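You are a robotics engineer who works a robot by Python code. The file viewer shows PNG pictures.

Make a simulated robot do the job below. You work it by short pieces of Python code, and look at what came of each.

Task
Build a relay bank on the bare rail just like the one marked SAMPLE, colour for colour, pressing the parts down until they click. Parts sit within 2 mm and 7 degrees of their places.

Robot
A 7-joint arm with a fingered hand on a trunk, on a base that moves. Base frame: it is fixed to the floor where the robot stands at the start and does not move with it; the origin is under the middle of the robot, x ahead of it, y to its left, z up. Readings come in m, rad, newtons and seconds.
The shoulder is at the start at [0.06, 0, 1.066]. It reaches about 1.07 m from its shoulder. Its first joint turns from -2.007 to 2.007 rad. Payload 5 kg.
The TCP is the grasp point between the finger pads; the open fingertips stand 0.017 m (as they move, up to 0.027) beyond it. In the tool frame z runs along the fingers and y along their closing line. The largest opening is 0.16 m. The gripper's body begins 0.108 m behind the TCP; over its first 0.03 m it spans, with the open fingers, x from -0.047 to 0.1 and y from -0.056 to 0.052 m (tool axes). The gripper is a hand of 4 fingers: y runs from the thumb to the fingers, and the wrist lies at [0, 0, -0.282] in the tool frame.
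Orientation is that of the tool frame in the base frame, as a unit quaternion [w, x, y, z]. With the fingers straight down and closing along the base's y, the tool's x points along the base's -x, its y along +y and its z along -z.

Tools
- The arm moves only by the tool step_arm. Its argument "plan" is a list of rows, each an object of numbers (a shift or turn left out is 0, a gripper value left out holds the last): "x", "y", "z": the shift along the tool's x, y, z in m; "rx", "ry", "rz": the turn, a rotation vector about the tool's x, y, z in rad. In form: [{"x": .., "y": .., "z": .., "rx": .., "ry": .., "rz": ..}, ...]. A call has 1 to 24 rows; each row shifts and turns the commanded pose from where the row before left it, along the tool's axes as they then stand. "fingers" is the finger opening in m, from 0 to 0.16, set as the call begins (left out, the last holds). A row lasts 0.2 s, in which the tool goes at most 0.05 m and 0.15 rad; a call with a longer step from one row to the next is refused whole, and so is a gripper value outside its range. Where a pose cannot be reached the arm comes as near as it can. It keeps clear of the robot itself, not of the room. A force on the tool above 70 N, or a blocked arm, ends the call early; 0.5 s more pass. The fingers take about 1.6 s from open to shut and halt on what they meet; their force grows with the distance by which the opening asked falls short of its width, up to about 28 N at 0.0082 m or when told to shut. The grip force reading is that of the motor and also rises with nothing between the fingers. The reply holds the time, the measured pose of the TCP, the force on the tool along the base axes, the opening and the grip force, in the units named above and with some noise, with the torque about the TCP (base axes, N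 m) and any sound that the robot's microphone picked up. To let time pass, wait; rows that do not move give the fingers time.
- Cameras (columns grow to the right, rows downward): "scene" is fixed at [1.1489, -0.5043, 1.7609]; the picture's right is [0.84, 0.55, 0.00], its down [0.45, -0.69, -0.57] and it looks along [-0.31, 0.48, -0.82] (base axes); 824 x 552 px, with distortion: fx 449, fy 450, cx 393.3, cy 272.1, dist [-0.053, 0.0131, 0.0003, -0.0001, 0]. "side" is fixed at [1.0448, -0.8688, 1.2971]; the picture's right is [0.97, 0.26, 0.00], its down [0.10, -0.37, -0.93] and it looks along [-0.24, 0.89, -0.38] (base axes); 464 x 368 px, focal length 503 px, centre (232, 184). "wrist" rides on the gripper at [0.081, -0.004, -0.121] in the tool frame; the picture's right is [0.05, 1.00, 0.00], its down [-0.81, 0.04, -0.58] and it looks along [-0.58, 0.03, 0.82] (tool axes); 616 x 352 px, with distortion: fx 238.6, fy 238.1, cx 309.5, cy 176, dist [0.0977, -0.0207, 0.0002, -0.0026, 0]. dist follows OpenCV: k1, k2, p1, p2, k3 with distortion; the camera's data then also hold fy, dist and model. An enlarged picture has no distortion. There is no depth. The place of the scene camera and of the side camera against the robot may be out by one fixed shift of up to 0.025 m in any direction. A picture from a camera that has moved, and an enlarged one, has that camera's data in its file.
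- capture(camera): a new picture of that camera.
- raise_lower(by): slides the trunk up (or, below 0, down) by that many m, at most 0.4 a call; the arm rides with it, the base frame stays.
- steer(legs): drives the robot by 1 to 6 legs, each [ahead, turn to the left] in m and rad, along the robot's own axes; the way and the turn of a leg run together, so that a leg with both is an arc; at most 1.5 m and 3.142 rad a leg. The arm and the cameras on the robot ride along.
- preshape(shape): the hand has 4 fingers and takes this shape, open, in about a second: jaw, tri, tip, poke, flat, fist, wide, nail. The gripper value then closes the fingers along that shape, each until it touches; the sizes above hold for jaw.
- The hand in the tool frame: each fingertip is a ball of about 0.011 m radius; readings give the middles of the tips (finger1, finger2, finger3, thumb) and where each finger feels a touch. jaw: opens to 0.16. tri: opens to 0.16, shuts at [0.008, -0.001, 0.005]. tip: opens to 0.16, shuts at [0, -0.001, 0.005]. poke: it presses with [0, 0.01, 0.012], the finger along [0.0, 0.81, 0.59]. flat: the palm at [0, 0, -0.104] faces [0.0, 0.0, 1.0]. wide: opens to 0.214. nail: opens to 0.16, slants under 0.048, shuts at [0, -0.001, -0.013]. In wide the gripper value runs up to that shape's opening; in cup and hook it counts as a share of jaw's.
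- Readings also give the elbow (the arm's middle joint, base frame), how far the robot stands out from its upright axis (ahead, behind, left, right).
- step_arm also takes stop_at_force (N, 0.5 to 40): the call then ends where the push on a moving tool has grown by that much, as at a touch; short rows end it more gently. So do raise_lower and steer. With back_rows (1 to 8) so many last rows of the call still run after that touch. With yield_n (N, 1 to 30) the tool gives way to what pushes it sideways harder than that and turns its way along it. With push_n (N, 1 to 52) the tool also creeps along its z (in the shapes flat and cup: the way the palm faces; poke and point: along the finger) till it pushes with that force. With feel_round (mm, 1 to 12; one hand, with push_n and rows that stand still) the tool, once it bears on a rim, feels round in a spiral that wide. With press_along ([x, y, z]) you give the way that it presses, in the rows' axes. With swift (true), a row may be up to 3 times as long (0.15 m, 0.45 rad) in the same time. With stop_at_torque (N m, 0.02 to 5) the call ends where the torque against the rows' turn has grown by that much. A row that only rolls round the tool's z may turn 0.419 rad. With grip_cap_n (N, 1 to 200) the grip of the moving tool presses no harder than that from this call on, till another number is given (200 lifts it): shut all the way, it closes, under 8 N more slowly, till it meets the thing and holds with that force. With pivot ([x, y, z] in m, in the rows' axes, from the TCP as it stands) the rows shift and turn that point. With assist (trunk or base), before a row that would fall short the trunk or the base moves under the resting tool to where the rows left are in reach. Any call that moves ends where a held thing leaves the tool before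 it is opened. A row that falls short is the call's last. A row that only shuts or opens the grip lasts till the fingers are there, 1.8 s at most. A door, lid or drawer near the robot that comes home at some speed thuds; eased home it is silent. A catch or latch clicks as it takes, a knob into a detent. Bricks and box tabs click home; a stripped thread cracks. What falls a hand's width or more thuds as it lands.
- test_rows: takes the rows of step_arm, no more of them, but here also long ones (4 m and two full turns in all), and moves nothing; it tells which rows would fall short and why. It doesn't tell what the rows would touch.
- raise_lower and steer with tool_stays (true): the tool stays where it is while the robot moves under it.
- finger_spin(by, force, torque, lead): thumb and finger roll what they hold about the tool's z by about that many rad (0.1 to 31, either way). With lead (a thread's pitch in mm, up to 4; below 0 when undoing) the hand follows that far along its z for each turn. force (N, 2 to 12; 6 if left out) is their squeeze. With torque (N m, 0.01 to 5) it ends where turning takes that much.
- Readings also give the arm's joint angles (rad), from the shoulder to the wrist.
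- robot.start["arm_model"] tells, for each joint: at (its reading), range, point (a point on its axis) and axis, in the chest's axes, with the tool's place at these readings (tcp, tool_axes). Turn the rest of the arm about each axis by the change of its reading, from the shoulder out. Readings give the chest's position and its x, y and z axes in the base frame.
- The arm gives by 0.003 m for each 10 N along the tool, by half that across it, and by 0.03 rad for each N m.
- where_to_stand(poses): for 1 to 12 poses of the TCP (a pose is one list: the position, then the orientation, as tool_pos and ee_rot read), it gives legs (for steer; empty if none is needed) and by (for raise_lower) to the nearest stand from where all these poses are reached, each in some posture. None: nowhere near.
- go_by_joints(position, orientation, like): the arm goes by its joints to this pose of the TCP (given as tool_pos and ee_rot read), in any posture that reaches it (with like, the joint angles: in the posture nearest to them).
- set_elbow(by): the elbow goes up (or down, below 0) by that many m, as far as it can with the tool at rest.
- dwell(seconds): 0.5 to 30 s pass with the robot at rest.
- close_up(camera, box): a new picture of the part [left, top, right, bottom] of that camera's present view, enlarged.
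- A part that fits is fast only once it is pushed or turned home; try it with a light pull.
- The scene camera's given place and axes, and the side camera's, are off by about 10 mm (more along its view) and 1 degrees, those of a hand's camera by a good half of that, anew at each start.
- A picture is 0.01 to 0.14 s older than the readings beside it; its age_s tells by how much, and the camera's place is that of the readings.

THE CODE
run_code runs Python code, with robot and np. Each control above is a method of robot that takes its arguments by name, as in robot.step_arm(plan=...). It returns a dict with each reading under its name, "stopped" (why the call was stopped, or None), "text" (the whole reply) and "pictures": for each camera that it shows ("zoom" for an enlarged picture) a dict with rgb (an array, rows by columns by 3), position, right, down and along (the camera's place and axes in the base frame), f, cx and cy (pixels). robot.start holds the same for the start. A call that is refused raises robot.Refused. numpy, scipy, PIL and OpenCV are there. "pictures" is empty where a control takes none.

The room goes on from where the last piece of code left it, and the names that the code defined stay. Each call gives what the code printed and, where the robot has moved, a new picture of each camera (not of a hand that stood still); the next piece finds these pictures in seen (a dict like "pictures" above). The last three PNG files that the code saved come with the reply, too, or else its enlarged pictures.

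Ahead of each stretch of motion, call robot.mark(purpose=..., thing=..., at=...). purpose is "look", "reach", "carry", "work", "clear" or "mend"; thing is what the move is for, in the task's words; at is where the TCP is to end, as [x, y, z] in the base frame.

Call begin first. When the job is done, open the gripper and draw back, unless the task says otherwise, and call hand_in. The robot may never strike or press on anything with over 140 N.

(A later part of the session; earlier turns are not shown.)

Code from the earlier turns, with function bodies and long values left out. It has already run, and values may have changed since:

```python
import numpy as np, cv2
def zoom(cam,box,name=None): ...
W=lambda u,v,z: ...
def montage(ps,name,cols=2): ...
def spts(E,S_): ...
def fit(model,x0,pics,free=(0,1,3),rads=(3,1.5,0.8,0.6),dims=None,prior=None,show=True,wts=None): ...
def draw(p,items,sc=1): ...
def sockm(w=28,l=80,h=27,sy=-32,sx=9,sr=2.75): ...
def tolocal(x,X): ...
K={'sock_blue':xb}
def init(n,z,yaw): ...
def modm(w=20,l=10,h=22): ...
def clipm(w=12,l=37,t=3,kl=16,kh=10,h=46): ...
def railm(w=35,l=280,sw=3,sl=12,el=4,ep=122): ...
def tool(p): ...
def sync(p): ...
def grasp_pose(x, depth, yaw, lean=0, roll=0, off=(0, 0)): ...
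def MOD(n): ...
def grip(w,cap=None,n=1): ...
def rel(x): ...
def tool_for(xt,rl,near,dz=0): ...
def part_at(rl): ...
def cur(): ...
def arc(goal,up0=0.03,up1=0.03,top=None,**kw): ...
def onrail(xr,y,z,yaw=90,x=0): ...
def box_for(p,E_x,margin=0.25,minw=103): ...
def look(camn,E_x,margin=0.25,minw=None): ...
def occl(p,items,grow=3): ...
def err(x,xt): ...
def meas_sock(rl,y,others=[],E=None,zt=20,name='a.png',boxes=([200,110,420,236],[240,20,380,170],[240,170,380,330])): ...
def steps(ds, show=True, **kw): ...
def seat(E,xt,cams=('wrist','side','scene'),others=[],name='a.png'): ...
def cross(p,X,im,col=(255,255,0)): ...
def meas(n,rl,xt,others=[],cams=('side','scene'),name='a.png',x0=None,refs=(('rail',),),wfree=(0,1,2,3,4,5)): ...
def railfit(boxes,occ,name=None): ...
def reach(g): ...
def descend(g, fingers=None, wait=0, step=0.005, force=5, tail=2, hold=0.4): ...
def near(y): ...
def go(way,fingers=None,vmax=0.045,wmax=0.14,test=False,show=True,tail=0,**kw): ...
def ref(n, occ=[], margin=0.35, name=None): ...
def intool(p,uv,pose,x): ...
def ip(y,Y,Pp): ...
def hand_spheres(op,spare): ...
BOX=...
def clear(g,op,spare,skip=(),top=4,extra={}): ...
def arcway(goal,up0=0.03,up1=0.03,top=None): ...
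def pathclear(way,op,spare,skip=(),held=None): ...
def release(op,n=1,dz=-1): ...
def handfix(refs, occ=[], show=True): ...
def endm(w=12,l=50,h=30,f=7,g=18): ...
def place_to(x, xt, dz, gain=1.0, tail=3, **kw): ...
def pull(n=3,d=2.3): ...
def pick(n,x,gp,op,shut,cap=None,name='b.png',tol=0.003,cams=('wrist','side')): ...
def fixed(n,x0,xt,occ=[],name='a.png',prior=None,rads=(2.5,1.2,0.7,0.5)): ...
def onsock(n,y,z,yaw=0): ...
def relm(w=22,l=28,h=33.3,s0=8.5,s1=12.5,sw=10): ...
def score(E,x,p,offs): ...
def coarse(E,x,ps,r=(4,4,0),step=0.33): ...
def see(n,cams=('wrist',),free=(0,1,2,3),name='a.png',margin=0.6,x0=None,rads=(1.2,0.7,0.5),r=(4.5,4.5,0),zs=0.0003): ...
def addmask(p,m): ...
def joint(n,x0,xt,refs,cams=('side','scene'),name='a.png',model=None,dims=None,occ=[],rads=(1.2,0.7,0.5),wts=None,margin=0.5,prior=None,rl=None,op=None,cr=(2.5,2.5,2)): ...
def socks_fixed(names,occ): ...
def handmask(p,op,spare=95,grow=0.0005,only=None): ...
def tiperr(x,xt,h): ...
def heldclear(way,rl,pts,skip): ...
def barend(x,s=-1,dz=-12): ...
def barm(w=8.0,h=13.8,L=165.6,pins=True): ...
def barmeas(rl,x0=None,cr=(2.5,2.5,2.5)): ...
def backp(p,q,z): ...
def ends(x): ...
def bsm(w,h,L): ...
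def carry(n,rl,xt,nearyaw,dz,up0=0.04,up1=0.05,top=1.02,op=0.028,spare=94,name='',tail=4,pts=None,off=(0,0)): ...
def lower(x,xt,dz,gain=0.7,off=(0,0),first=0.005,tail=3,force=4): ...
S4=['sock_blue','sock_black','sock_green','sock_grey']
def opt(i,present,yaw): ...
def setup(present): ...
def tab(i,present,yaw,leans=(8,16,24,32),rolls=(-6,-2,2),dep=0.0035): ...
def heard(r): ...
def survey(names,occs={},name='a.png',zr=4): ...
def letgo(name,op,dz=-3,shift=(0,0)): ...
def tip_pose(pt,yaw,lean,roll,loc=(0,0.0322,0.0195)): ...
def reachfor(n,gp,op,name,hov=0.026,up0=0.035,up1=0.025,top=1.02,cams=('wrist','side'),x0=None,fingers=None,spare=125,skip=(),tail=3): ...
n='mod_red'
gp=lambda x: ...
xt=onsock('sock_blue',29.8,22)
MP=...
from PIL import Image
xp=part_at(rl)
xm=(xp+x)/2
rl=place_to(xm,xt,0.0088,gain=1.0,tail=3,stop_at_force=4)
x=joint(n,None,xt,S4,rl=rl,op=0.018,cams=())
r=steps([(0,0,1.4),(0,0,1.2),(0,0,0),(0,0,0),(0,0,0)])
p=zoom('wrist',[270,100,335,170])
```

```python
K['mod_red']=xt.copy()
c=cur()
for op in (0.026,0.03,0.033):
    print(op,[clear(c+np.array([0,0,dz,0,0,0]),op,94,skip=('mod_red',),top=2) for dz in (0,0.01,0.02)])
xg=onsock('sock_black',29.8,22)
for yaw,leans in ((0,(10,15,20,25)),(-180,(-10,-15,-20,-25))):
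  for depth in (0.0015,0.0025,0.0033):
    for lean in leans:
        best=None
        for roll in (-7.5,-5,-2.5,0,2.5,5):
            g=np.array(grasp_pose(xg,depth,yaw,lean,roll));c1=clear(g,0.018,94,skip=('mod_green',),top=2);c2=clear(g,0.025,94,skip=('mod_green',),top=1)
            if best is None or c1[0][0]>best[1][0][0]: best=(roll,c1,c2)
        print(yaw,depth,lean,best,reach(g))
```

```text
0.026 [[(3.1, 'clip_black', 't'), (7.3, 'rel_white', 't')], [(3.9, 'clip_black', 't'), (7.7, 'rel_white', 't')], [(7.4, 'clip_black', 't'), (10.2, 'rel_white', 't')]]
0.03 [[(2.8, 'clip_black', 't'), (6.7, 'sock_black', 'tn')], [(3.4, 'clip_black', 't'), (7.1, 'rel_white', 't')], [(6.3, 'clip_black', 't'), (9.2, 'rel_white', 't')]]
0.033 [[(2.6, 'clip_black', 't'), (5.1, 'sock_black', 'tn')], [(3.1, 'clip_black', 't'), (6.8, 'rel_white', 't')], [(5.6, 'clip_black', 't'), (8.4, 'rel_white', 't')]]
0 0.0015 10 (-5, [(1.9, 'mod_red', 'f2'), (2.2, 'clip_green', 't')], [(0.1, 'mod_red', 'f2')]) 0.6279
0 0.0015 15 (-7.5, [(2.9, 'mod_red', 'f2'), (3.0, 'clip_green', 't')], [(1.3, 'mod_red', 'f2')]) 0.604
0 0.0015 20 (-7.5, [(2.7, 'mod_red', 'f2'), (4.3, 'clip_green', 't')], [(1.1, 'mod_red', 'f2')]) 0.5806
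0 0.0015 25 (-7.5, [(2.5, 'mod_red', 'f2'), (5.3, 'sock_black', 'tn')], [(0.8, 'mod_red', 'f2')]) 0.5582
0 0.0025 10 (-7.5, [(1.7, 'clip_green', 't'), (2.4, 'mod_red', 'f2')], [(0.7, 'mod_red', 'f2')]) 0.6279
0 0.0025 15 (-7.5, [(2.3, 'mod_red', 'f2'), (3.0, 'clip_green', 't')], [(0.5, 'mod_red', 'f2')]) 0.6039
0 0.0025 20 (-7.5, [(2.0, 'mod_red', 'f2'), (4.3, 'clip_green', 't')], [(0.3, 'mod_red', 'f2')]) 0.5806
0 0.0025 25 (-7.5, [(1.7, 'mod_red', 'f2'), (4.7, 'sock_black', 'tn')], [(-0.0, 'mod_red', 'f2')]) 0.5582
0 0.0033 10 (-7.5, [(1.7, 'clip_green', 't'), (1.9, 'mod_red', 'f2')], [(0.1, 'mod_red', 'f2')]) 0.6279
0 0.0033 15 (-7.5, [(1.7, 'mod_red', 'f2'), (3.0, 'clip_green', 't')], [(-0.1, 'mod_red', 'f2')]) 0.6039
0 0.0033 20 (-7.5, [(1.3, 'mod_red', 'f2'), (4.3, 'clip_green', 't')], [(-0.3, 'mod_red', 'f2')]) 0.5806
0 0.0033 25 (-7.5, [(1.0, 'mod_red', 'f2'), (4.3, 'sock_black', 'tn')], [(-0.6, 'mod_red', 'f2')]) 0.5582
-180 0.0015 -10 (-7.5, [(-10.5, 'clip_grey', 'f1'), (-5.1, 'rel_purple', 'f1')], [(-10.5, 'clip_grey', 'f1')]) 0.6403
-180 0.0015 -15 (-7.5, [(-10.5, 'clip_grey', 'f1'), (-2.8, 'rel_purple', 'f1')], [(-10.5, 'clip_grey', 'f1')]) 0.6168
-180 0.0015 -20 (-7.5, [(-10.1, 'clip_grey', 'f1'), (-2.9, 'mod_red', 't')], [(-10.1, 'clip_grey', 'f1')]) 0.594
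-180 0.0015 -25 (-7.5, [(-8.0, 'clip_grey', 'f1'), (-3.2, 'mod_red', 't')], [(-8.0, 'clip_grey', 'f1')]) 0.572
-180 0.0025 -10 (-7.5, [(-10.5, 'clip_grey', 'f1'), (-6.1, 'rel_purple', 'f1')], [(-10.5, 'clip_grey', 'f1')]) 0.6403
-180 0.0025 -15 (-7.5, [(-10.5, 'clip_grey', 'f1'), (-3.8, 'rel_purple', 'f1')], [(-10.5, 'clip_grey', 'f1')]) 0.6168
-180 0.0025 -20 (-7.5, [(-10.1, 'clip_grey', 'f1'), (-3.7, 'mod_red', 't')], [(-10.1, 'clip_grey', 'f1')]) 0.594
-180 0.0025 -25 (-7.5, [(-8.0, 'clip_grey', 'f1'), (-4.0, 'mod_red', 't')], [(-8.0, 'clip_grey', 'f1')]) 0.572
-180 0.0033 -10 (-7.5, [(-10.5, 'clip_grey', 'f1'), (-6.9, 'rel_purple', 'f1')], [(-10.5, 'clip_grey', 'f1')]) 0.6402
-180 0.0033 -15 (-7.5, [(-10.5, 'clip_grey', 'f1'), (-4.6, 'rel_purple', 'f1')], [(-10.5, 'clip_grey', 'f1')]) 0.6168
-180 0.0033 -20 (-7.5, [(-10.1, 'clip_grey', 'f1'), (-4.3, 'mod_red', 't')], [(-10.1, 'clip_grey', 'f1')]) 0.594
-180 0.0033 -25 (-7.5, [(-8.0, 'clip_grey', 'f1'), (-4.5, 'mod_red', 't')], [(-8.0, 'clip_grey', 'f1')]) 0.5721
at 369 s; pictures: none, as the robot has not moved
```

```python
seat={'mod_red':onsock('sock_blue',29.8,22),'mod_green':onsock('sock_black',29.8,22),'mod_white':onsock('sock_green',29.8,22),'mod_yellow':onsock('sock_grey',29.8,22)}
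def opts(m,placed,yaw,depth=0.0025,rolls=np.arange(-15,15.1,2.5),leans=(10,15,20,25)):
    ex={k:(seat[k],BOX['mod']) for k in placed};res=[]
    for lean in leans:
        lean=lean if yaw==0 else -lean
        for roll in rolls:
            g=np.array(grasp_pose(seat[m],depth,yaw,lean,roll));c1=clear(g,0.018,94,skip=(m,),top=3,extra=ex);c2=clear(g,0.025,94,skip=(m,),top=2,extra=ex)
            res.append((c1[0][0]+c2[0][0],lean,roll,c1,c2))
    res.sort(key=lambda a:-a[0]);print(m,placed,yaw)
    for q in res[:3]: print('   ',q[1:])
opts('mod_green',['mod_red'],0)
opts('mod_green',['mod_red','mod_white'],0)
opts('mod_white',['mod_red','mod_green'],-180)
opts('mod_white',['mod_red','mod_green'],0)
opts('mod_white',['mod_red','mod_yellow'],-180)
opts('mod_white',['mod_red','mod_yellow','mod_green'],-180)
opts('mod_yellow',['mod_red','mod_green','mod_white'],-180)
opts('mod_yellow',['mod_red','mod_green','mod_white'],0)
opts('mod_yellow',['mod_red','mod_green'],-180)
```

```text
mod_green ['mod_red'] 0
    (25, np.float64(-12.5), [(2.7, 'sock_black', 'tn'), (3.9, 'clip_green', 't'), (4.2, 'mod_red', 'f2')], [(2.7, 'mod_red', 'f2'), (3.4, 'clip_green', 't')])
    (20, np.float64(-12.5), [(2.7, 'sock_black', 'tn'), (2.9, 'clip_green', 't'), (4.5, 'mod_red', 'f2')], [(2.6, 'clip_green', 't'), (2.9, 'mod_red', 'f2')])
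    (20, np.float64(-10.0), [(3.3, 'mod_red', 'f2'), (3.6, 'clip_green', 't'), (3.7, 'sock_black', 'tn')], [(1.7, 'mod_red', 'f2'), (3.3, 'clip_green', 't')])
mod_green ['mod_red', 'mod_white'] 0
    (10, np.float64(-2.5), [(-0.8, 'mod_white', 't'), (-0.5, 'mod_red', 'f2'), (2.7, 'clip_green', 't')], [(-2.6, 'mod_white', 't'), (-2.1, 'mod_red', 'f2')])
    (15, np.float64(-2.5), [(-1.0, 'mod_white', 't'), (-0.7, 'mod_red', 'f2'), (4.3, 'clip_green', 't')], [(-2.8, 'mod_white', 't'), (-2.2, 'mod_red', 'f2')])
    (20, np.float64(-2.5), [(-1.3, 'mod_white', 't'), (-0.9, 'mod_red', 'f2'), (5.8, 'clip_green', 't')], [(-3.0, 'mod_white', 't'), (-2.4, 'mod_red', 'f2')])
mod_white ['mod_red', 'mod_green'] -180
    (-20, np.float64(5.0), [(2.1, 'end2', 'f1'), (2.2, 'mod_green', 't'), (4.8, 'clip_grey', 'f2')], [(0.4, 'mod_green', 't'), (2.1, 'end2', 'f1')])
    (-25, np.float64(5.0), [(1.9, 'mod_green', 't'), (4.8, 'end2', 'f1'), (5.2, 'sock_green', 'f2n')], [(0.2, 'mod_green', 't'), (4.8, 'end2', 'f1')])
    (-25, np.float64(7.5), [(1.0, 'end2', 'f1'), (3.1, 'mod_green', 't'), (4.3, 'sock_green', 'f2n')], [(1.0, 'end2', 'f1'), (1.3, 'mod_green', 't')])
mod_white ['mod_red', 'mod_green'] 0
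    (25, np.float64(-15.0), [(0.4, 'clip_blue', 'f3'), (1.8, 'sock_green', 'tn'), (3.2, 'clip_grey', 't')], [(0.4, 'clip_blue', 'f3'), (2.7, 'clip_grey', 't')])
    (20, np.float64(-15.0), [(-2.8, 'clip_blue', 'f3'), (1.7, 'sock_green', 'tn'), (2.3, 'clip_grey', 't')], [(-2.8, 'clip_blue', 'f3'), (2.0, 'clip_grey', 't')])
    (25, np.float64(-12.5), [(-3.3, 'clip_blue', 'f3'), (2.7, 'sock_green', 'tn'), (3.4, 'mod_green', 'f2')], [(-3.3, 'clip_blue', 'f3'), (1.9, 'mod_green', 'f2')])
mod_white ['mod_red', 'mod_yellow'] -180
    (-25, np.float64(-12.5), [(2.8, 'sock_green', 'tn'), (3.6, 'clip_black', 't'), (3.8, 'mod_yellow', 'f2')], [(2.3, 'mod_yellow', 'f2'), (3.1, 'clip_black', 't')])
    (-20, np.float64(-12.5), [(2.6, 'clip_black', 't'), (2.7, 'sock_green', 'tn'), (4.1, 'mod_yellow', 'f2')], [(2.3, 'clip_black', 't'), (2.5, 'mod_yellow', 'f2')])
    (-20, np.float64(-10.0), [(2.9, 'mod_yellow', 'f2'), (3.3, 'clip_black', 't'), (3.7, 'sock_green', 'tn')], [(1.2, 'mod_yellow', 'f2'), (3.0, 'clip_black', 't')])
mod_white ['mod_red', 'mod_yellow', 'mod_green'] -180
    (-10, np.float64(-2.5), [(-1.3, 'mod_green', 't'), (-0.9, 'mod_yellow', 'f2'), (2.3, 'clip_black', 't')], [(-3.1, 'mod_green', 't'), (-2.5, 'mod_yellow', 'f2')])
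    (-15, np.float64(-2.5), [(-1.5, 'mod_green', 't'), (-1.1, 'mod_yellow', 'f2'), (3.9, 'clip_black', 't')], [(-3.3, 'mod_green', 't'), (-2.6, 'mod_yellow', 'f2')])
    (-20, np.float64(-2.5), [(-1.8, 'mod_green', 't'), (-1.4, 'mod_yellow', 'f2'), (5.5, 'clip_black', 't')], [(-3.5, 'mod_green', 't'), (-2.8, 'mod_yellow', 'f2')])
mod_yellow ['mod_red', 'mod_green', 'mod_white'] -180
    (-10, np.float64(7.5), [(4.2, 'sock_grey', 'f2n'), (4.5, 'mod_white', 't'), (4.9, 'end2', 'f2')], [(2.5, 'mod_white', 't'), (3.1, 'end2', 'f2')])
    (-15, np.float64(7.5), [(4.1, 'sock_grey', 'f2n'), (4.3, 'mod_white', 't'), (4.9, 'end2', 'f2')], [(2.4, 'mod_white', 't'), (3.2, 'end2', 'f2')])
    (-20, np.float64(7.5), [(4.1, 'mod_white', 't'), (4.1, 'sock_grey', 'f2n'), (4.9, 'end2', 'f2')], [(2.2, 'mod_white', 't'), (3.2, 'end2', 'f2')])
mod_yellow ['mod_red', 'mod_green', 'mod_white'] 0
    (25, np.float64(-15.0), [(0.3, 'clip_black', 'f3'), (1.8, 'sock_grey', 'tn'), (3.5, 'end2', 't')], [(0.3, 'clip_black', 'f3'), (1.6, 'end2', 't')])
    (20, np.float64(-15.0), [(-2.9, 'clip_black', 'f3'), (1.7, 'sock_grey', 'tn'), (3.5, 'end2', 't')], [(-2.9, 'clip_black', 'f3'), (1.6, 'end2', 't')])
    (25, np.float64(-12.5), [(-3.5, 'clip_black', 'f3'), (2.7, 'sock_grey', 'tn'), (4.1, 'mod_white', 'f2')], [(-3.5, 'clip_black', 'f3'), (2.5, 'mod_white', 'f2')])
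mod_yellow ['mod_red', 'mod_green'] -180
    (-25, np.float64(0.0), [(7.2, 'sock_grey', 'f2n'), (7.7, 'clip_grey', 't'), (8.4, 'clip_green', 't')], [(6.9, 'end2', 'f2'), (7.7, 'clip_green', 't')])
    (-25, np.float64(-2.5), [(6.7, 'sock_grey', 'tn'), (7.5, 'clip_green', 't'), (7.5, 'clip_grey', 't')], [(6.9, 'clip_green', 't'), (8.1, 'end2', 'f2')])
    (-20, np.float64(0.0), [(6.8, 'clip_green', 't'), (7.1, 'sock_grey', 'f2n'), (7.7, 'clip_grey', 't')], [(6.3, 'clip_green', 't'), (6.9, 'end2', 'f2')])
at 369 s; pictures: none, as the robot has not moved
```

```python
letgo('red module',0.033,dz=-2)
n='mod_green'
gp=lambda x:np.array(grasp_pose(x,0.0028,x[3]-90,17,-6))
print(clear(gp(K[n]),0.033,94,skip=(n,)),reach(gp(K[n])))
x=reachfor(n,gp,0.033,'green module',hov=0.02,up0=0.045,up1=0.035,top=1.02,spare=94,skip=('mod_red',))
```

```text
relaxed [] [-2.0, -0.8, 1.1]
release [] [0.1, 0.5, 0.7] 0.0331
sync shift mm [-0.3 -0.3 -1.8] pose [ 0.8672 -0.2341  0.9194] [-0.25 16.3  -3.49]
[(1.2, 'foam', 'tn'), (12.0, 'table', 'tn'), (22.4, 'mod_white', 'f3'), (40.4, 'mod_yellow', 't')] 0.6485
[(3.1, 'clip_black', 't'), (6.4, 'sock_black', 'tn'), (7.1, 'rel_white', 't'), (11.5, 'mod_green', 't'), (13.1, 'rel_orange', 'f2')] [0.5986, 0.5484, 0.6492, 0.6482]
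every row is in reach
fingertips at the last pose, as now be
t 375.2 uvz [0.7079 0.2241 0.9195] meas-cmd mm [ 0.5 -0.9  1.3] rot mrad [-2.5 -2.6  2.4] F [0.3, 0.2, 0.3] M [0.01, 0.05, 0.02] open 0.0334 grip 0.1 stop None
   q [-0.885, 0.867, -0.087, 1.396, -0.595, 1.201, 0.557] chest z 1.1854 tips [[0.0297, 0.1253, -0.0148], [-0.0005, 0.0274, 0.006], [-0.0299, 0.1247, -0.0145], [-0.0005, -0.0288, 0.0043]]
    ['mean force: [0.23, 0.09, -0.28]', "joints allow a turn about the tool's z of: [3.665, -3.84]"]
sync shift mm [0.2 0.2 1.3] pose [0.7076 0.2252 0.9195] [-90.14  17.29  -6.13]
fit [0.7079 0.2236 0.8961] [0.2 0.  0. ] dims None sd [0.05 0.22 0.22 0.38] n [88] inl 0.54
mod_green moved [ 1.1   0.02 -0.04  0.44  0.    0.  ]
to grasp [ 0.001  -0.0002 -0.0213  0.3388 -0.2902  0.1297]
at 375 s; pictures: scene, wrist, side, a.png
```

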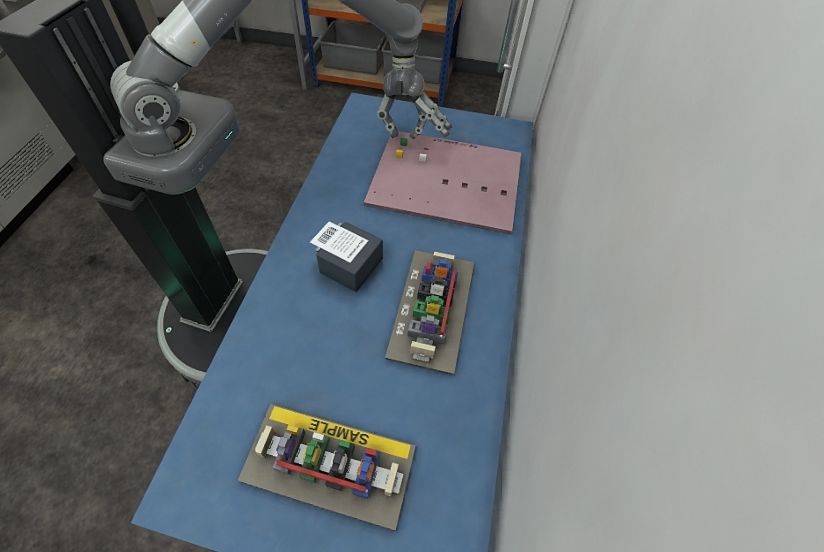

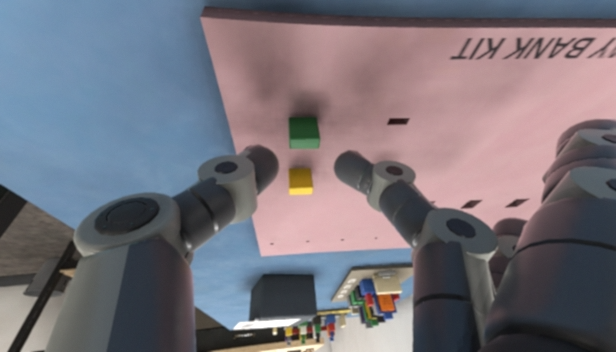

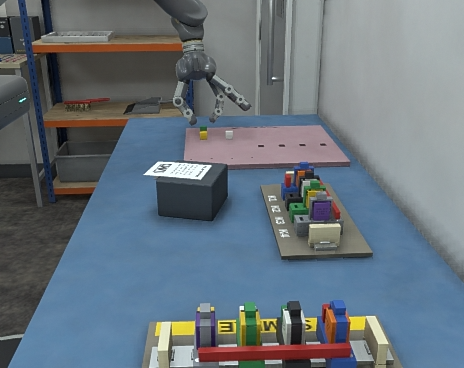

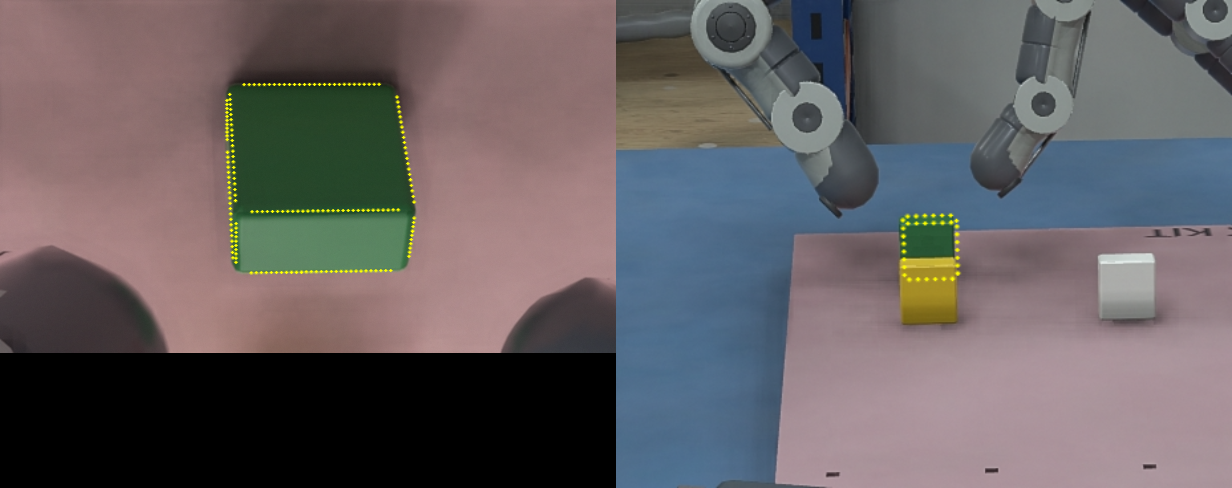

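```python
res=survey(['mod_red'],name='c.png')
x[2]=0.896
x,rl=pick(n,x,gp,0.033,0.010)
print(cur())
```

```text
mod_red [ 0.39 -0.85  0.13 -0.14  0.65  1.02]
t 376.8 uvz [0.7088 0.2245 0.8963] meas-cmd mm [ 0.3 -0.6 -1.8] rot mrad [4.8 2.4 0.4] F [0.2, -0.1, -0.1] M [-0.02, 0.0, 0.0] open 0.0334 grip 0.0 stop None
   q [-0.876, 0.899, -0.08, 1.398, -0.583, 1.155, 0.571] chest z 1.1854 tips [[0.0297, 0.1253, -0.0148], [-0.0005, 0.0274, 0.006], [-0.0299, 0.1247, -0.0145], [-0.0005, -0.0288, 0.0043]]
    ['mean force: [0.25, 0.14, -0.28]', "joints allow a turn about the tool's z of: [3.665, -3.84]"]
sync shift mm [-0.9  0.5 -1.8] pose [0.7076 0.2256 0.8963] [-89.69  16.71  -5.96]
fit [0.7065 0.2255 0.8958] [0.2 0.  0. ] dims None sd [0.05 0.19 0.17 0.34] n [80] inl 0.88
mod_green moved [-1.37  1.89 -0.26 -0.    0.    0.  ]
to go [-0.0005  0.0014  0.0016 -0.1189  0.2902 -0.0426]
t 378.6 uvz [0.7099 0.225  0.8978] meas-cmd mm [ 2.7 -2.  -0.1] rot mrad [ 0.3  0.  -1.4] F [-0.2, 0.2, 0.0] M [0.01, 0.03, 0.0] open 0.0213 grip 27.8 stop None
   q [-0.878, 0.899, -0.08, 1.395, -0.583, 1.159, 0.571] chest z 1.1854 tips [[0.0293, 0.113, -0.0062], [0.0004, 0.0156, 0.0038], [-0.0298, 0.112, -0.004], [0.0001, -0.0209, 0.0035]]
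    ['mean force: [-0.18, -0.09, 0.19]', 'touch: [-, [0.0, 0.0093, 0.0041], -, [0.0003, -0.0109, 0.0029]]', "joints allow a turn about the tool's z of: [3.665, -3.84]"]
sync shift mm [1.8 0.6 0.2] pose [0.709  0.2276 0.8981] [-89.68  16.72  -5.93]
fit [0.7082 0.224  0.8965] [-0.23  3.15 -0.94] dims None sd [0.17 0.43 0.32 0.62 0.5  0.49] n [76] inl 0.87
mod_green moved [ 1.71 -1.48  0.65 -0.43  3.15 -0.94]
(array([-0.003 , -0.0011,  0.0025]), array([[-0.0143,  0.9404, -0.3397],
       [ 0.9958,  0.0442,  0.0804],
       [ 0.0907, -0.3372, -0.9371]]))
[  0.709    0.2276   0.8981 -89.6793  16.7224  -5.9271]
at 379 s; pictures: scene, wrist, side, c.png, b.png
```

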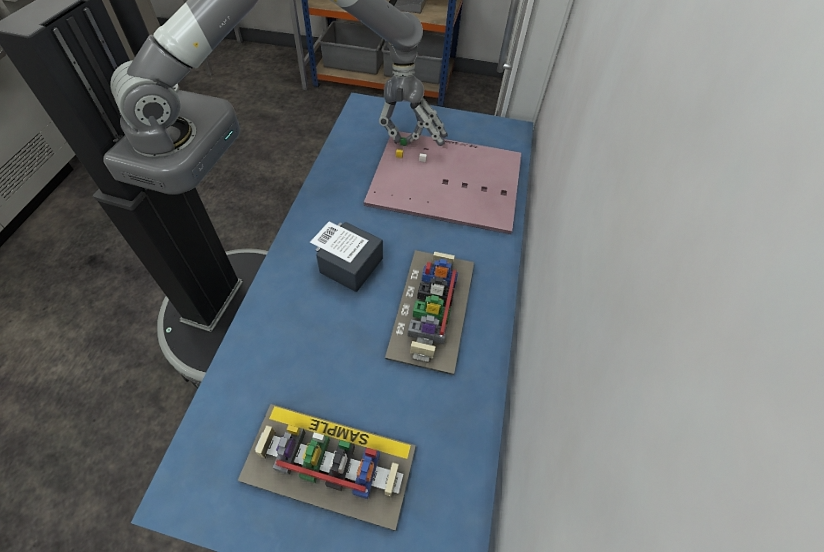

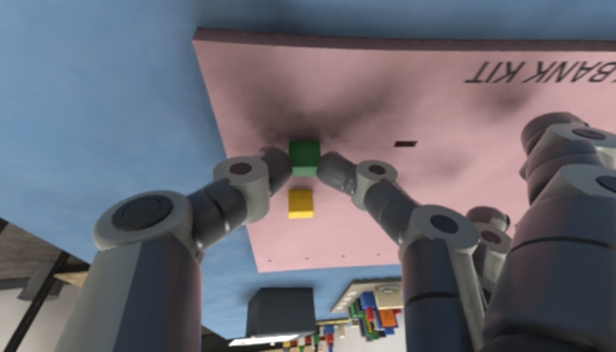

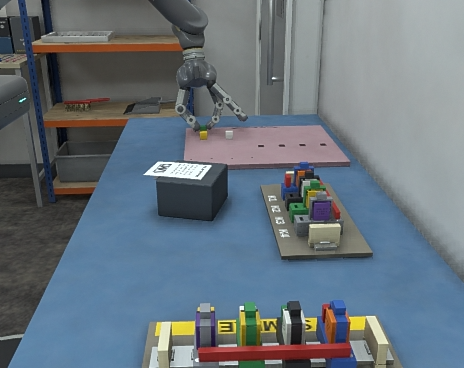

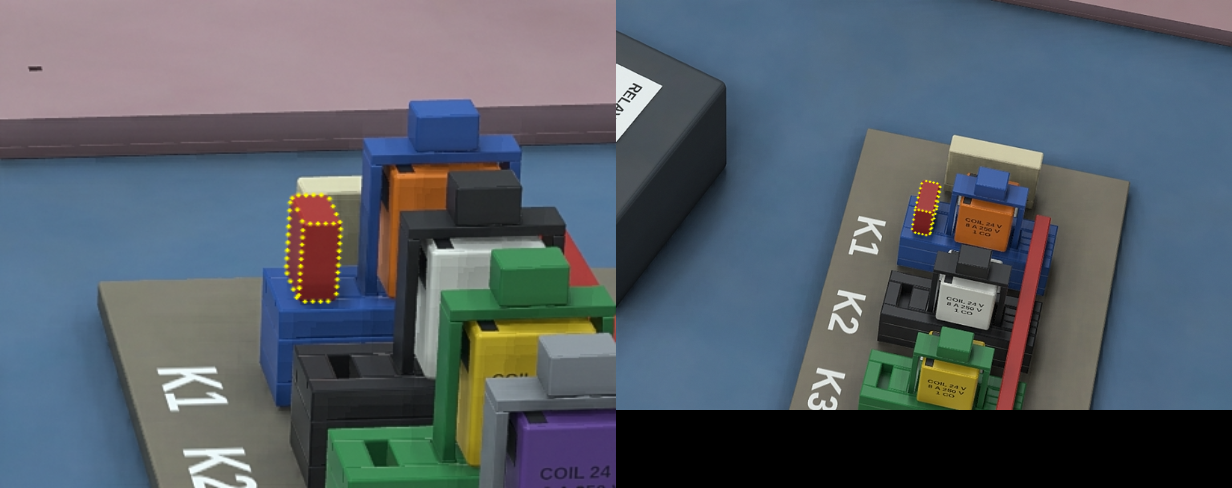

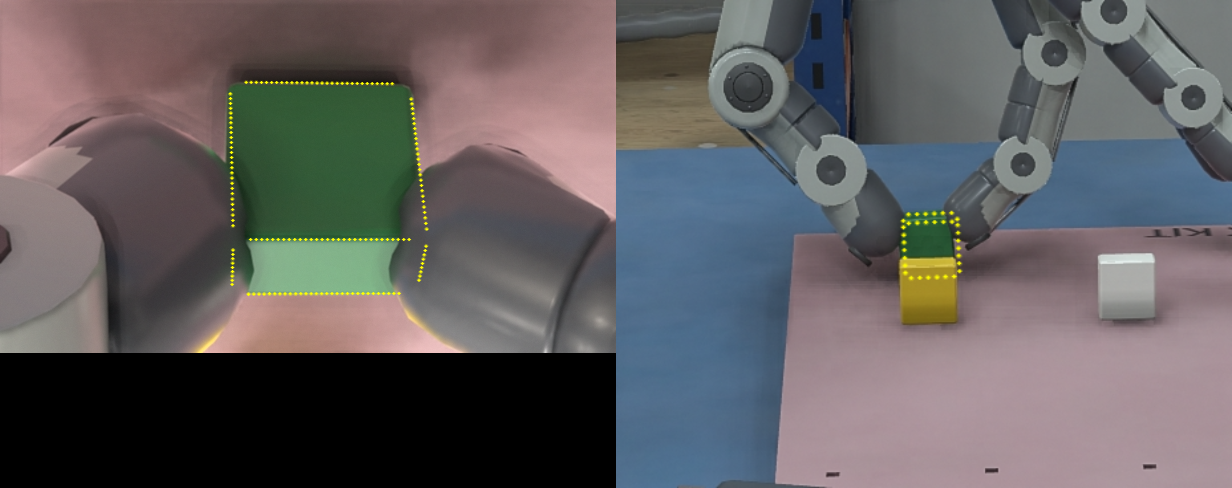

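```python
p=zoom('side',[185,112,225,146]);q=zoom('scene',[385,125,425,160]);w=zoom('wrist',[275,130,345,190])
montage([p['rgb'],q['rgb'],w['rgb']],'a.png')
r=robot.capture(camera='wrist');print(r['text'][:900])
```

```text
taken
at 379 s; pictures: a.png
```

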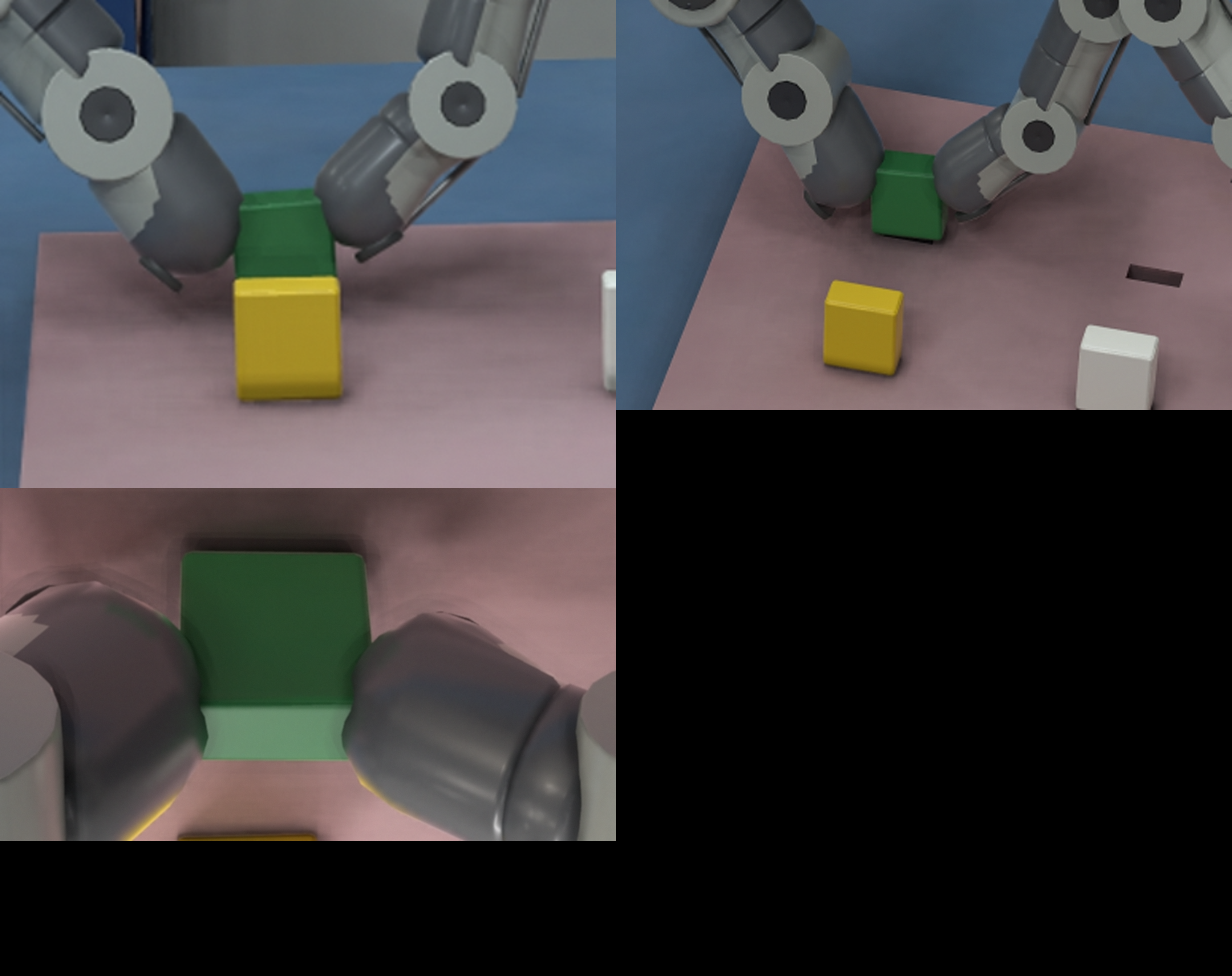

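```python
xt=seat[n]
robot.mark(purpose='carry',thing='green module',at=list(W(*grasp_pose(xt,0.0028,0,17,-6)[:3])))
r=steps([(0,0,4),(0,0,7),(0,0,10),(0,0,9),(0,0,0),(0,0,0)])
def inhand(n,rl,refs):
    x=joint(n,None,K0[n] if 'K0' in globals() else K[n],refs,rl=rl,op=0.018,cr=(3,3,3),prior={4:(part_at(rl)[4],3),5:(part_at(rl)[5],4)})
    return x
x=inhand(n,rl,['mod_yellow','mod_white'])
rl2=rel(x);print(rl2,np.round(tool_for(xt,rl2,0,0),4))
```

```text
t 380.0 uvz [0.7073 0.2265 0.9276] meas-cmd mm [-1.7 -1.1 -0.5] rot mrad [ 0.6 -0.4 -1.3] F [0.1, 0.8, -0.5] M [0.02, 0.01, 0.01] open 0.0213 grip 28.0 stop None
   q [-0.881, 0.85, -0.084, 1.398, -0.593, 1.211, 0.538] chest z 1.1853 tips [[0.03, 0.0953, 0.0053], [0.0, 0.0159, 0.0036], [-0.0298, 0.1058, -0.0001], [0.0001, -0.0209, 0.0035]]
    ['mean force: [0.23, 0.32, 0.42]', 'touch: [-, [0.0002, 0.0096, 0.0035], -, [0.0003, -0.0113, 0.0029]]', "joints allow a turn about the tool's z of: [3.665, -3.665]"]
sync shift mm [-0.8  0.3  0. ] pose [0.7082 0.2279 0.9281] [-89.68  16.71  -5.92]
handfix [ 1.5  -0.88 -2.51 -0.1   1.82  0.89]
fit [0.705  0.2266 0.927 ] [ 1.84  1.43 -3.15] dims None sd [0.12 0.2  0.14 0.93 0.49 0.55] n [67, 16, 16] inl 0.9
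predicted err [-1.48  2.47 30.7   0.15  1.34 -1.82] 
joint err [-1.8   3.   30.92  2.08  1.43 -3.15]
(array([-0.0026, -0.0014,  0.0021]), array([[ 0.0098,  0.9401, -0.3409],
       [ 0.9983,  0.0103,  0.0572],
       [ 0.0573, -0.3408, -0.9384]])) [ 0.8652 -0.2821  0.9221 -0.8681 19.9291 -3.4899]
at 380 s; pictures: scene, wrist, side, a.png
```

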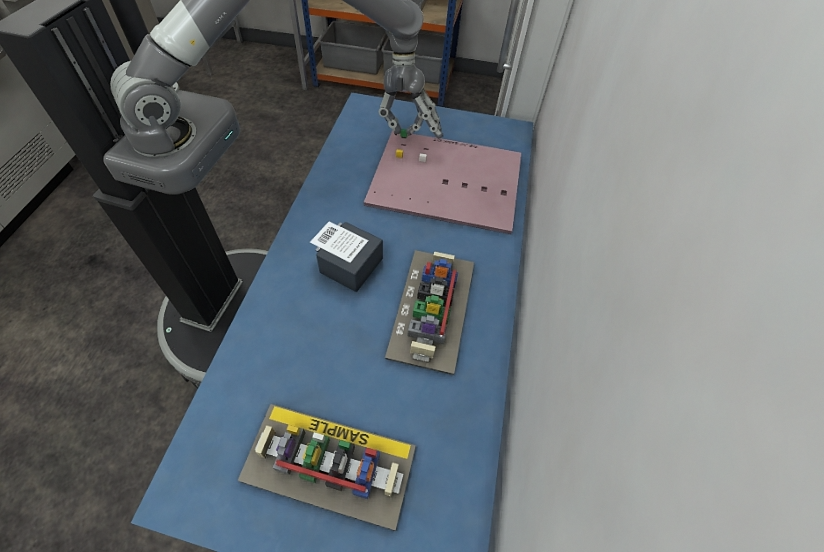

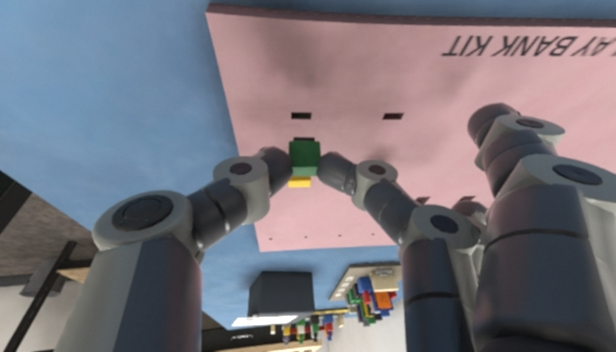

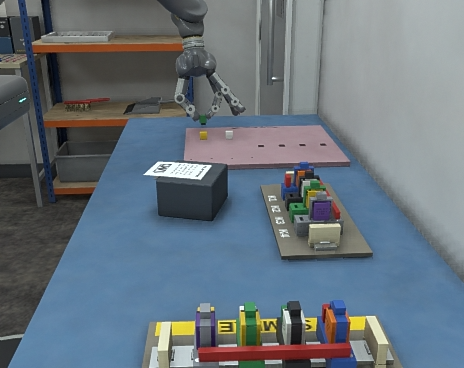

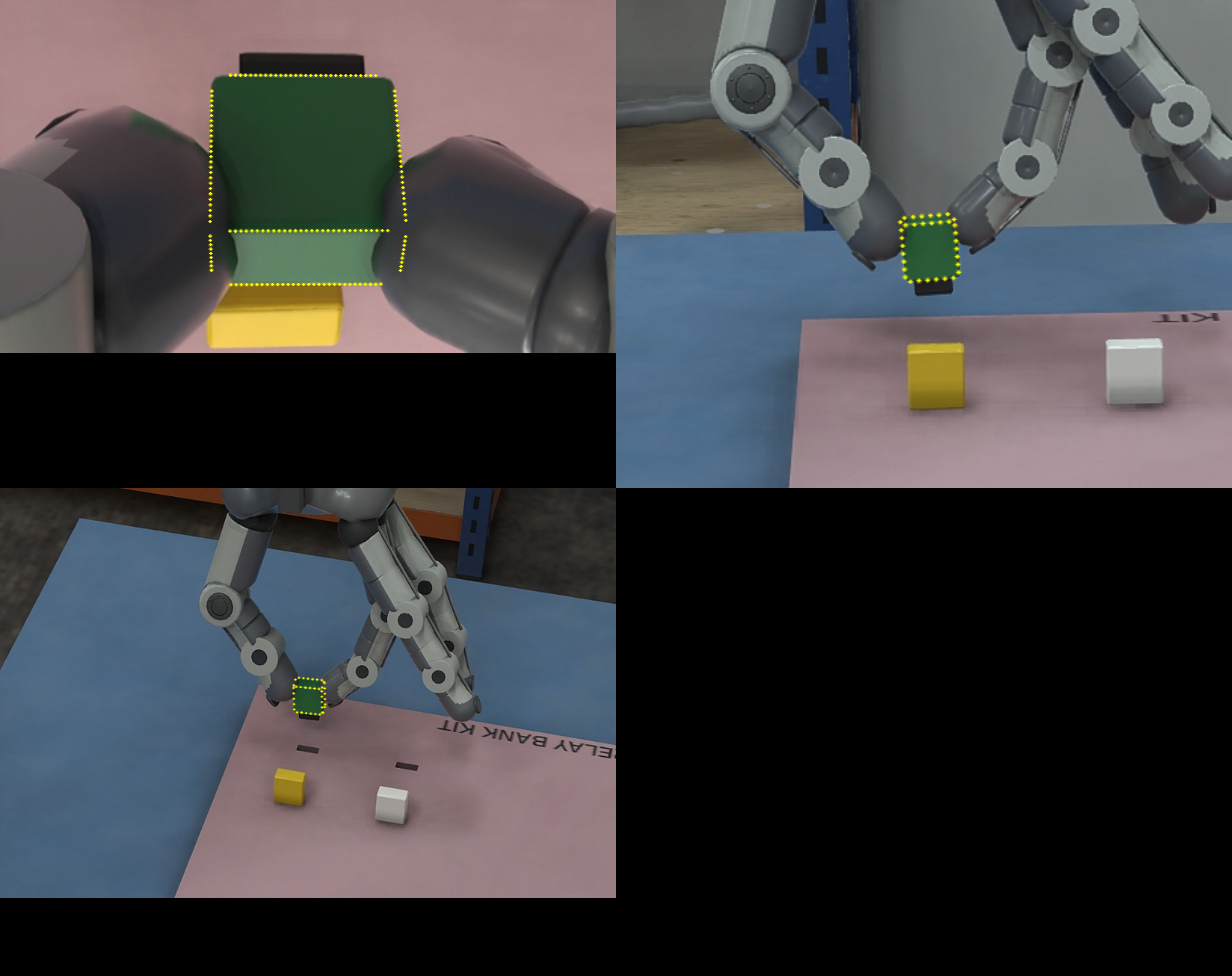

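```python
rl=rl2
g=tool_for(xt,rl,0,0);print(clear(g,0.0205,94,skip=(n,)),clear(g,0.027,94,skip=(n,)))
r=carry(n,rl,xt,0,0.012,up0=0.02,up1=0.05,top=1.015,op=0.0205,name='green module',pts=MP,off=(-0.0015,-0.001))
x=joint(n,None,xt,S4,rl=rl,op=0.018,cams=())
p=zoom('wrist',[260,95,350,185]);Image.fromarray(p['rgb']).save('b.png')
```

```text
[(-2.0, 'mod_red', 'f2'), (6.7, 'sock_black', 'tn'), (7.5, 'clip_green', 't'), (8.0, 'clip_blue', 'f2')] [(-3.5, 'mod_red', 'f2'), (7.0, 'clip_green', 't'), (7.5, 'clip_blue', 'f2'), (8.7, 'sock_black', 't')]
goal [ 0.8637 -0.2831  0.9341 -0.8681 19.9291 -3.4899] [(8.2, 'mod_red', 'f2'), (9.6, 'clip_green', 't'), (10.5, 'clip_black', 't'), (14.0, 'rel_white', 't'), (37.6, 'foam', 'tn')] [(5.5, 'sock_black'), (9.3, 'clip_black'), (14.4, 'rel_white'), (27.7, 'sock_green'), (28.5, 'rail')] [0.6523, 0.5308, 0.5914, 0.5881]
every row is in reach
fingertips at the last pose, as now be
t 384.1 uvz [ 0.8662 -0.291   0.9258] meas-cmd mm [ 2.5 -7.9 -8.3] rot mrad [26.2 13.1 -7.7] F [0.0, 1.2, 20.2] M [-0.04, -0.03, 0.02] open 0.0217 grip 27.3 stop None
   q [0.553, 0.803, 0.459, 1.62, -0.428, 0.564, -1.817] chest z 1.186 tips [[0.03, 0.0953, 0.0053], [0.0, 0.0159, 0.0036], [-0.0298, 0.1058, -0.0001], [0.0005, -0.0201, 0.0025]]
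    ['mean force: [-0.58, 0.77, 19.13]', 'touch: [-, [-0.0004, 0.0105, 0.0022], -, [0.0002, -0.0109, 0.0034]]', "joints allow a turn about the tool's z of: [6.109, -1.571]"]
sync shift mm [ 0.8 -4.2 -9.4] pose [ 0.8645 -0.2873  0.9247] [-1.75 19.7  -5.16]
handfix [-0.25  0.32 -1.27 -0.05 -0.16  0.07]
fit [ 0.8649 -0.2886  0.9282] [89.2   0.91 -1.37] dims None sd [0.64 0.19 0.4  1.   0.81 0.85] n [63] inl 0.97
predicted err [-0.51 -5.67  3.9  -0.26  1.73  0.12] 
joint err [-3.41 -5.21  7.31 -0.53  0.91 -1.37]
at 384 s; pictures: scene, wrist, side, a.png, b.png
```

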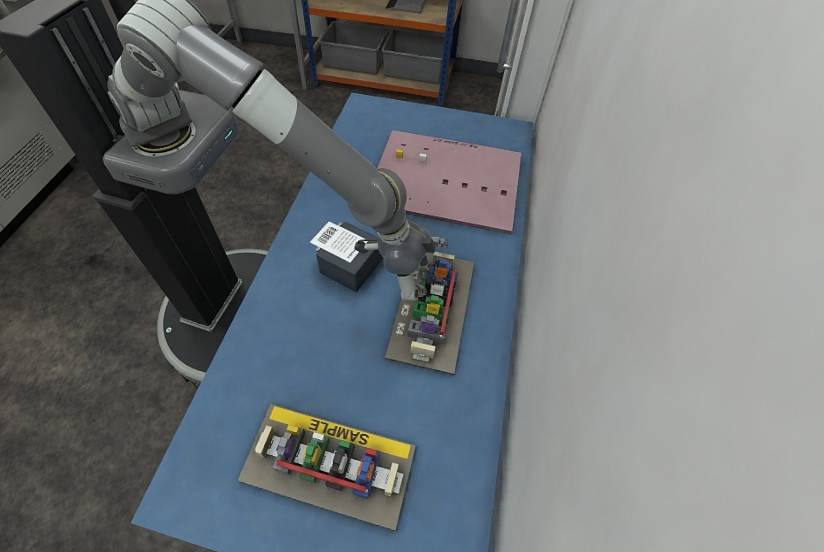

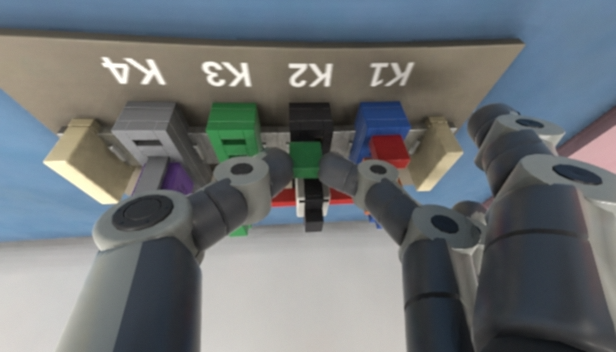

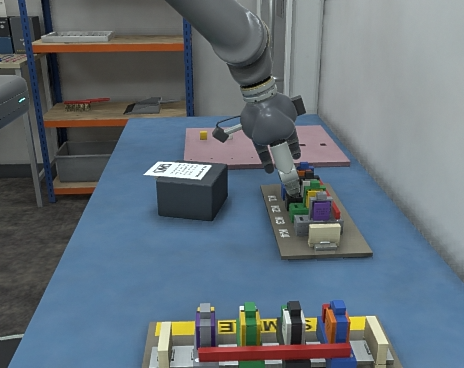

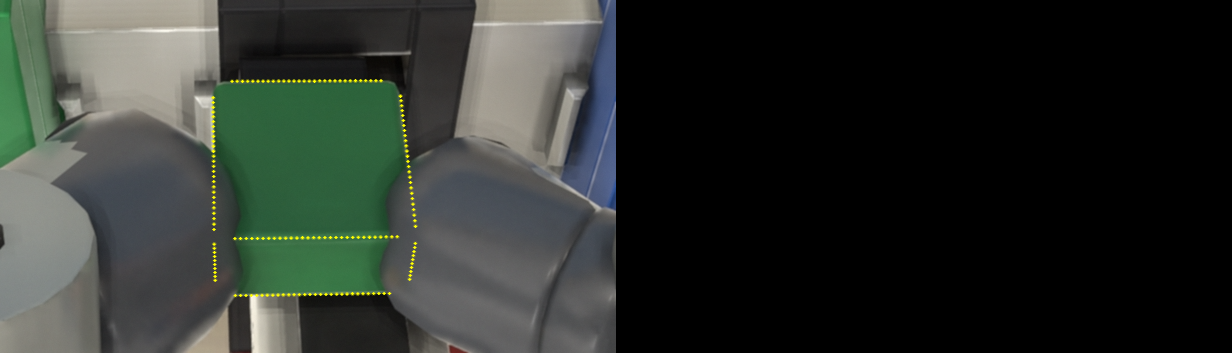

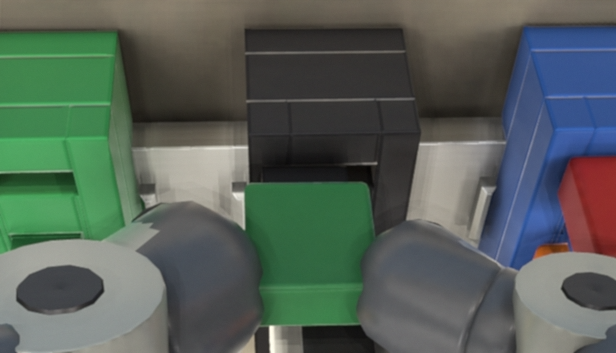

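```python
robot.mark(purpose='mend',thing='green module',at=list(W(*tool_for(xt,rl,0,0.009)[:3])))
r=steps([(0,0,5),(0,0,5),(0,1,3.5),(0,2.5,0.5),(0,1.8,0),(0,0,0),(0,0,0),(0,0,0)]);print(heard(r))
x=joint(n,None,xt,S4,rl=rl,op=0.018,cams=())
p=zoom('wrist',[270,100,335,170]);Image.fromarray(p['rgb']).save('b.png')
```

```text
t 385.8 uvz [ 0.8632 -0.2824  0.931 ] meas-cmd mm [-1.5  0.  -9. ] rot mrad [-3.3 11.2 -2.7] F [-0.5, 0.3, 0.0] M [0.04, 0.01, 0.02] open 0.0211 grip 27.8 stop None
   q [0.545, 0.787, 0.461, 1.625, -0.428, 0.581, -1.808] chest z 1.1857 tips [[0.03, 0.0953, 0.0053], [0.0, 0.0159, 0.0036], [-0.0298, 0.1058, -0.0001], [0.0005, -0.0201, 0.0025]]
    ['mean force: [0.19, 0.08, 0.15]', 'touch: [-, [-0.0001, 0.0098, 0.0037], -, [-0.0001, -0.0114, 0.003]]', "joints allow a turn about the tool's z of: [6.109, -1.571]"]
[]
sync shift mm [ -0.8   2.2 -10.1] pose [ 0.8639 -0.2802  0.9299] [-1.97 19.03 -5.32]
handfix [ 0.21  0.51  0.5  -0.07 -0.04 -1.42]
fit [ 0.8656 -0.282   0.9306] [88.52  1.24  0.53] dims None sd [0.57 0.16 0.4  0.92 0.69 0.75] n [62] inl 0.97
predicted err [-0.93  1.27  7.92 -0.44  1.79  2.27] 
joint err [-2.68  1.37  9.68 -1.21  1.24  0.53]
at 386 s; pictures: scene, wrist, side, a.png, b.png
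```

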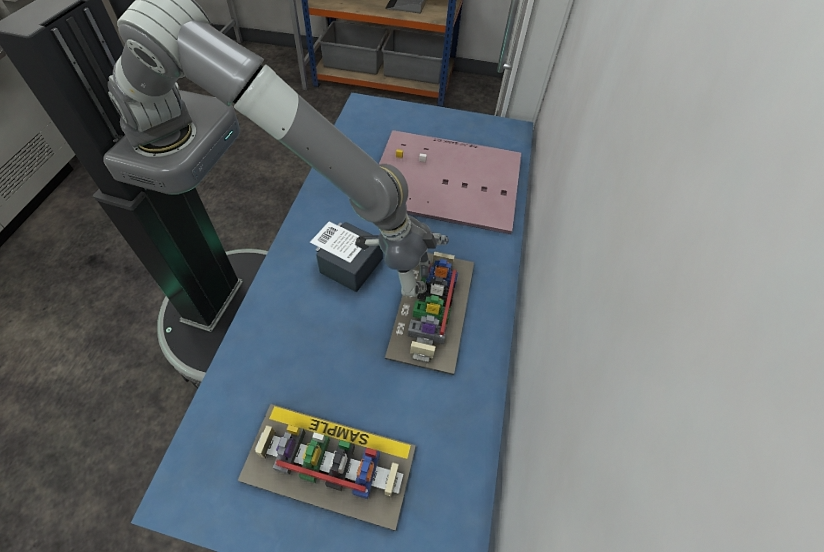

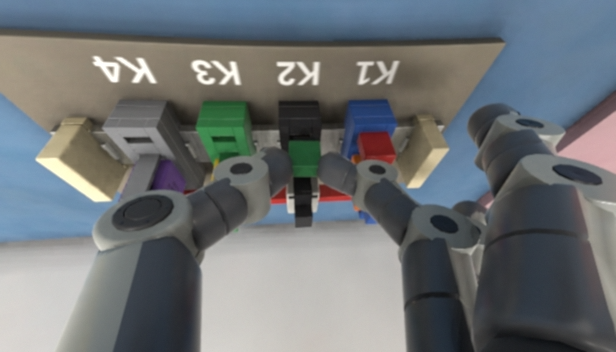

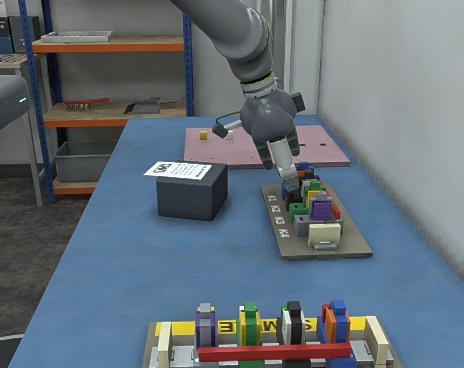

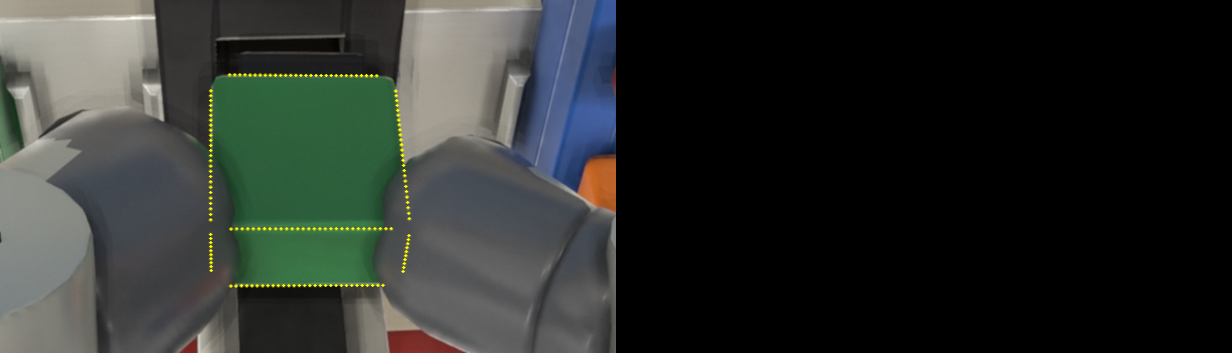

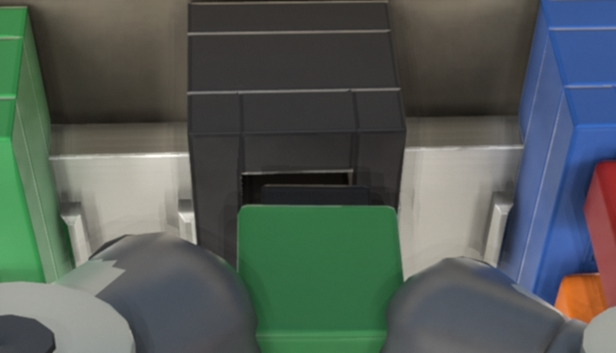

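```python
robot.mark(purpose='carry',thing='green module',at=list(W(*tool_for(xt,rl,0,0)[:3])))
sync(robot.capture(camera='wrist')['pictures']['wrist'])
c=cur();g=c+np.array([0.0012,-0.0022,-0.0010,1.0,0,0.3])
r=go([g],vmax=0.004,wmax=0.03,tail=3,stop_at_force=4)
x=joint(n,None,xt,S4,rl=rl,op=0.018,cams=())
p=zoom('wrist',[270,100,335,170]);Image.fromarray(p['rgb']).save('b.png')
```

```text
sync shift mm [-0.4  0.6 -0.3] pose [ 0.8639 -0.2802  0.9299] [-1.97 19.03 -5.32]
t 387.0 uvz [ 0.8649 -0.283   0.9288] meas-cmd mm [-0.2 -0.6 -0.1] rot mrad [8.2 1.6 4.5] F [-0.5, -0.1, -0.3] M [0.01, 0.03, 0.02] open 0.0211 grip 28.0 stop None
   q [0.555, 0.798, 0.469, 1.616, -0.433, 0.588, -1.834] chest z 1.1857 tips [[0.03, 0.0953, 0.0053], [0.0, 0.0159, 0.0036], [-0.0298, 0.1058, -0.0001], [0.0005, -0.0201, 0.0025]]
    ['mean force: [0.16, -0.42, -0.15]', 'touch: [-, [-0.0008, 0.0089, 0.0032], -, [-0.0009, -0.0109, 0.0032]]', "joints allow a turn about the tool's z of: [6.109, -1.571]"]
sync shift mm [-0.3 -0.4 -0.7] pose [ 0.8648 -0.2828  0.9282] [-0.92 18.95 -5.46]
handfix [-0.11  0.12  0.41 -0.    0.07 -2.02]
fit [ 0.8663 -0.284   0.9298] [89.72  1.33  0.39] dims None sd [0.6  0.21 0.43 1.   0.84 0.72] n [64] inl 0.94
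predicted err [ 0.57 -0.76  6.47  0.58  1.8   2.98] 
joint err [-1.97 -0.66  8.9  -0.01  1.33  0.39]
at 387 s; pictures: scene, wrist, side, a.png, b.png
```

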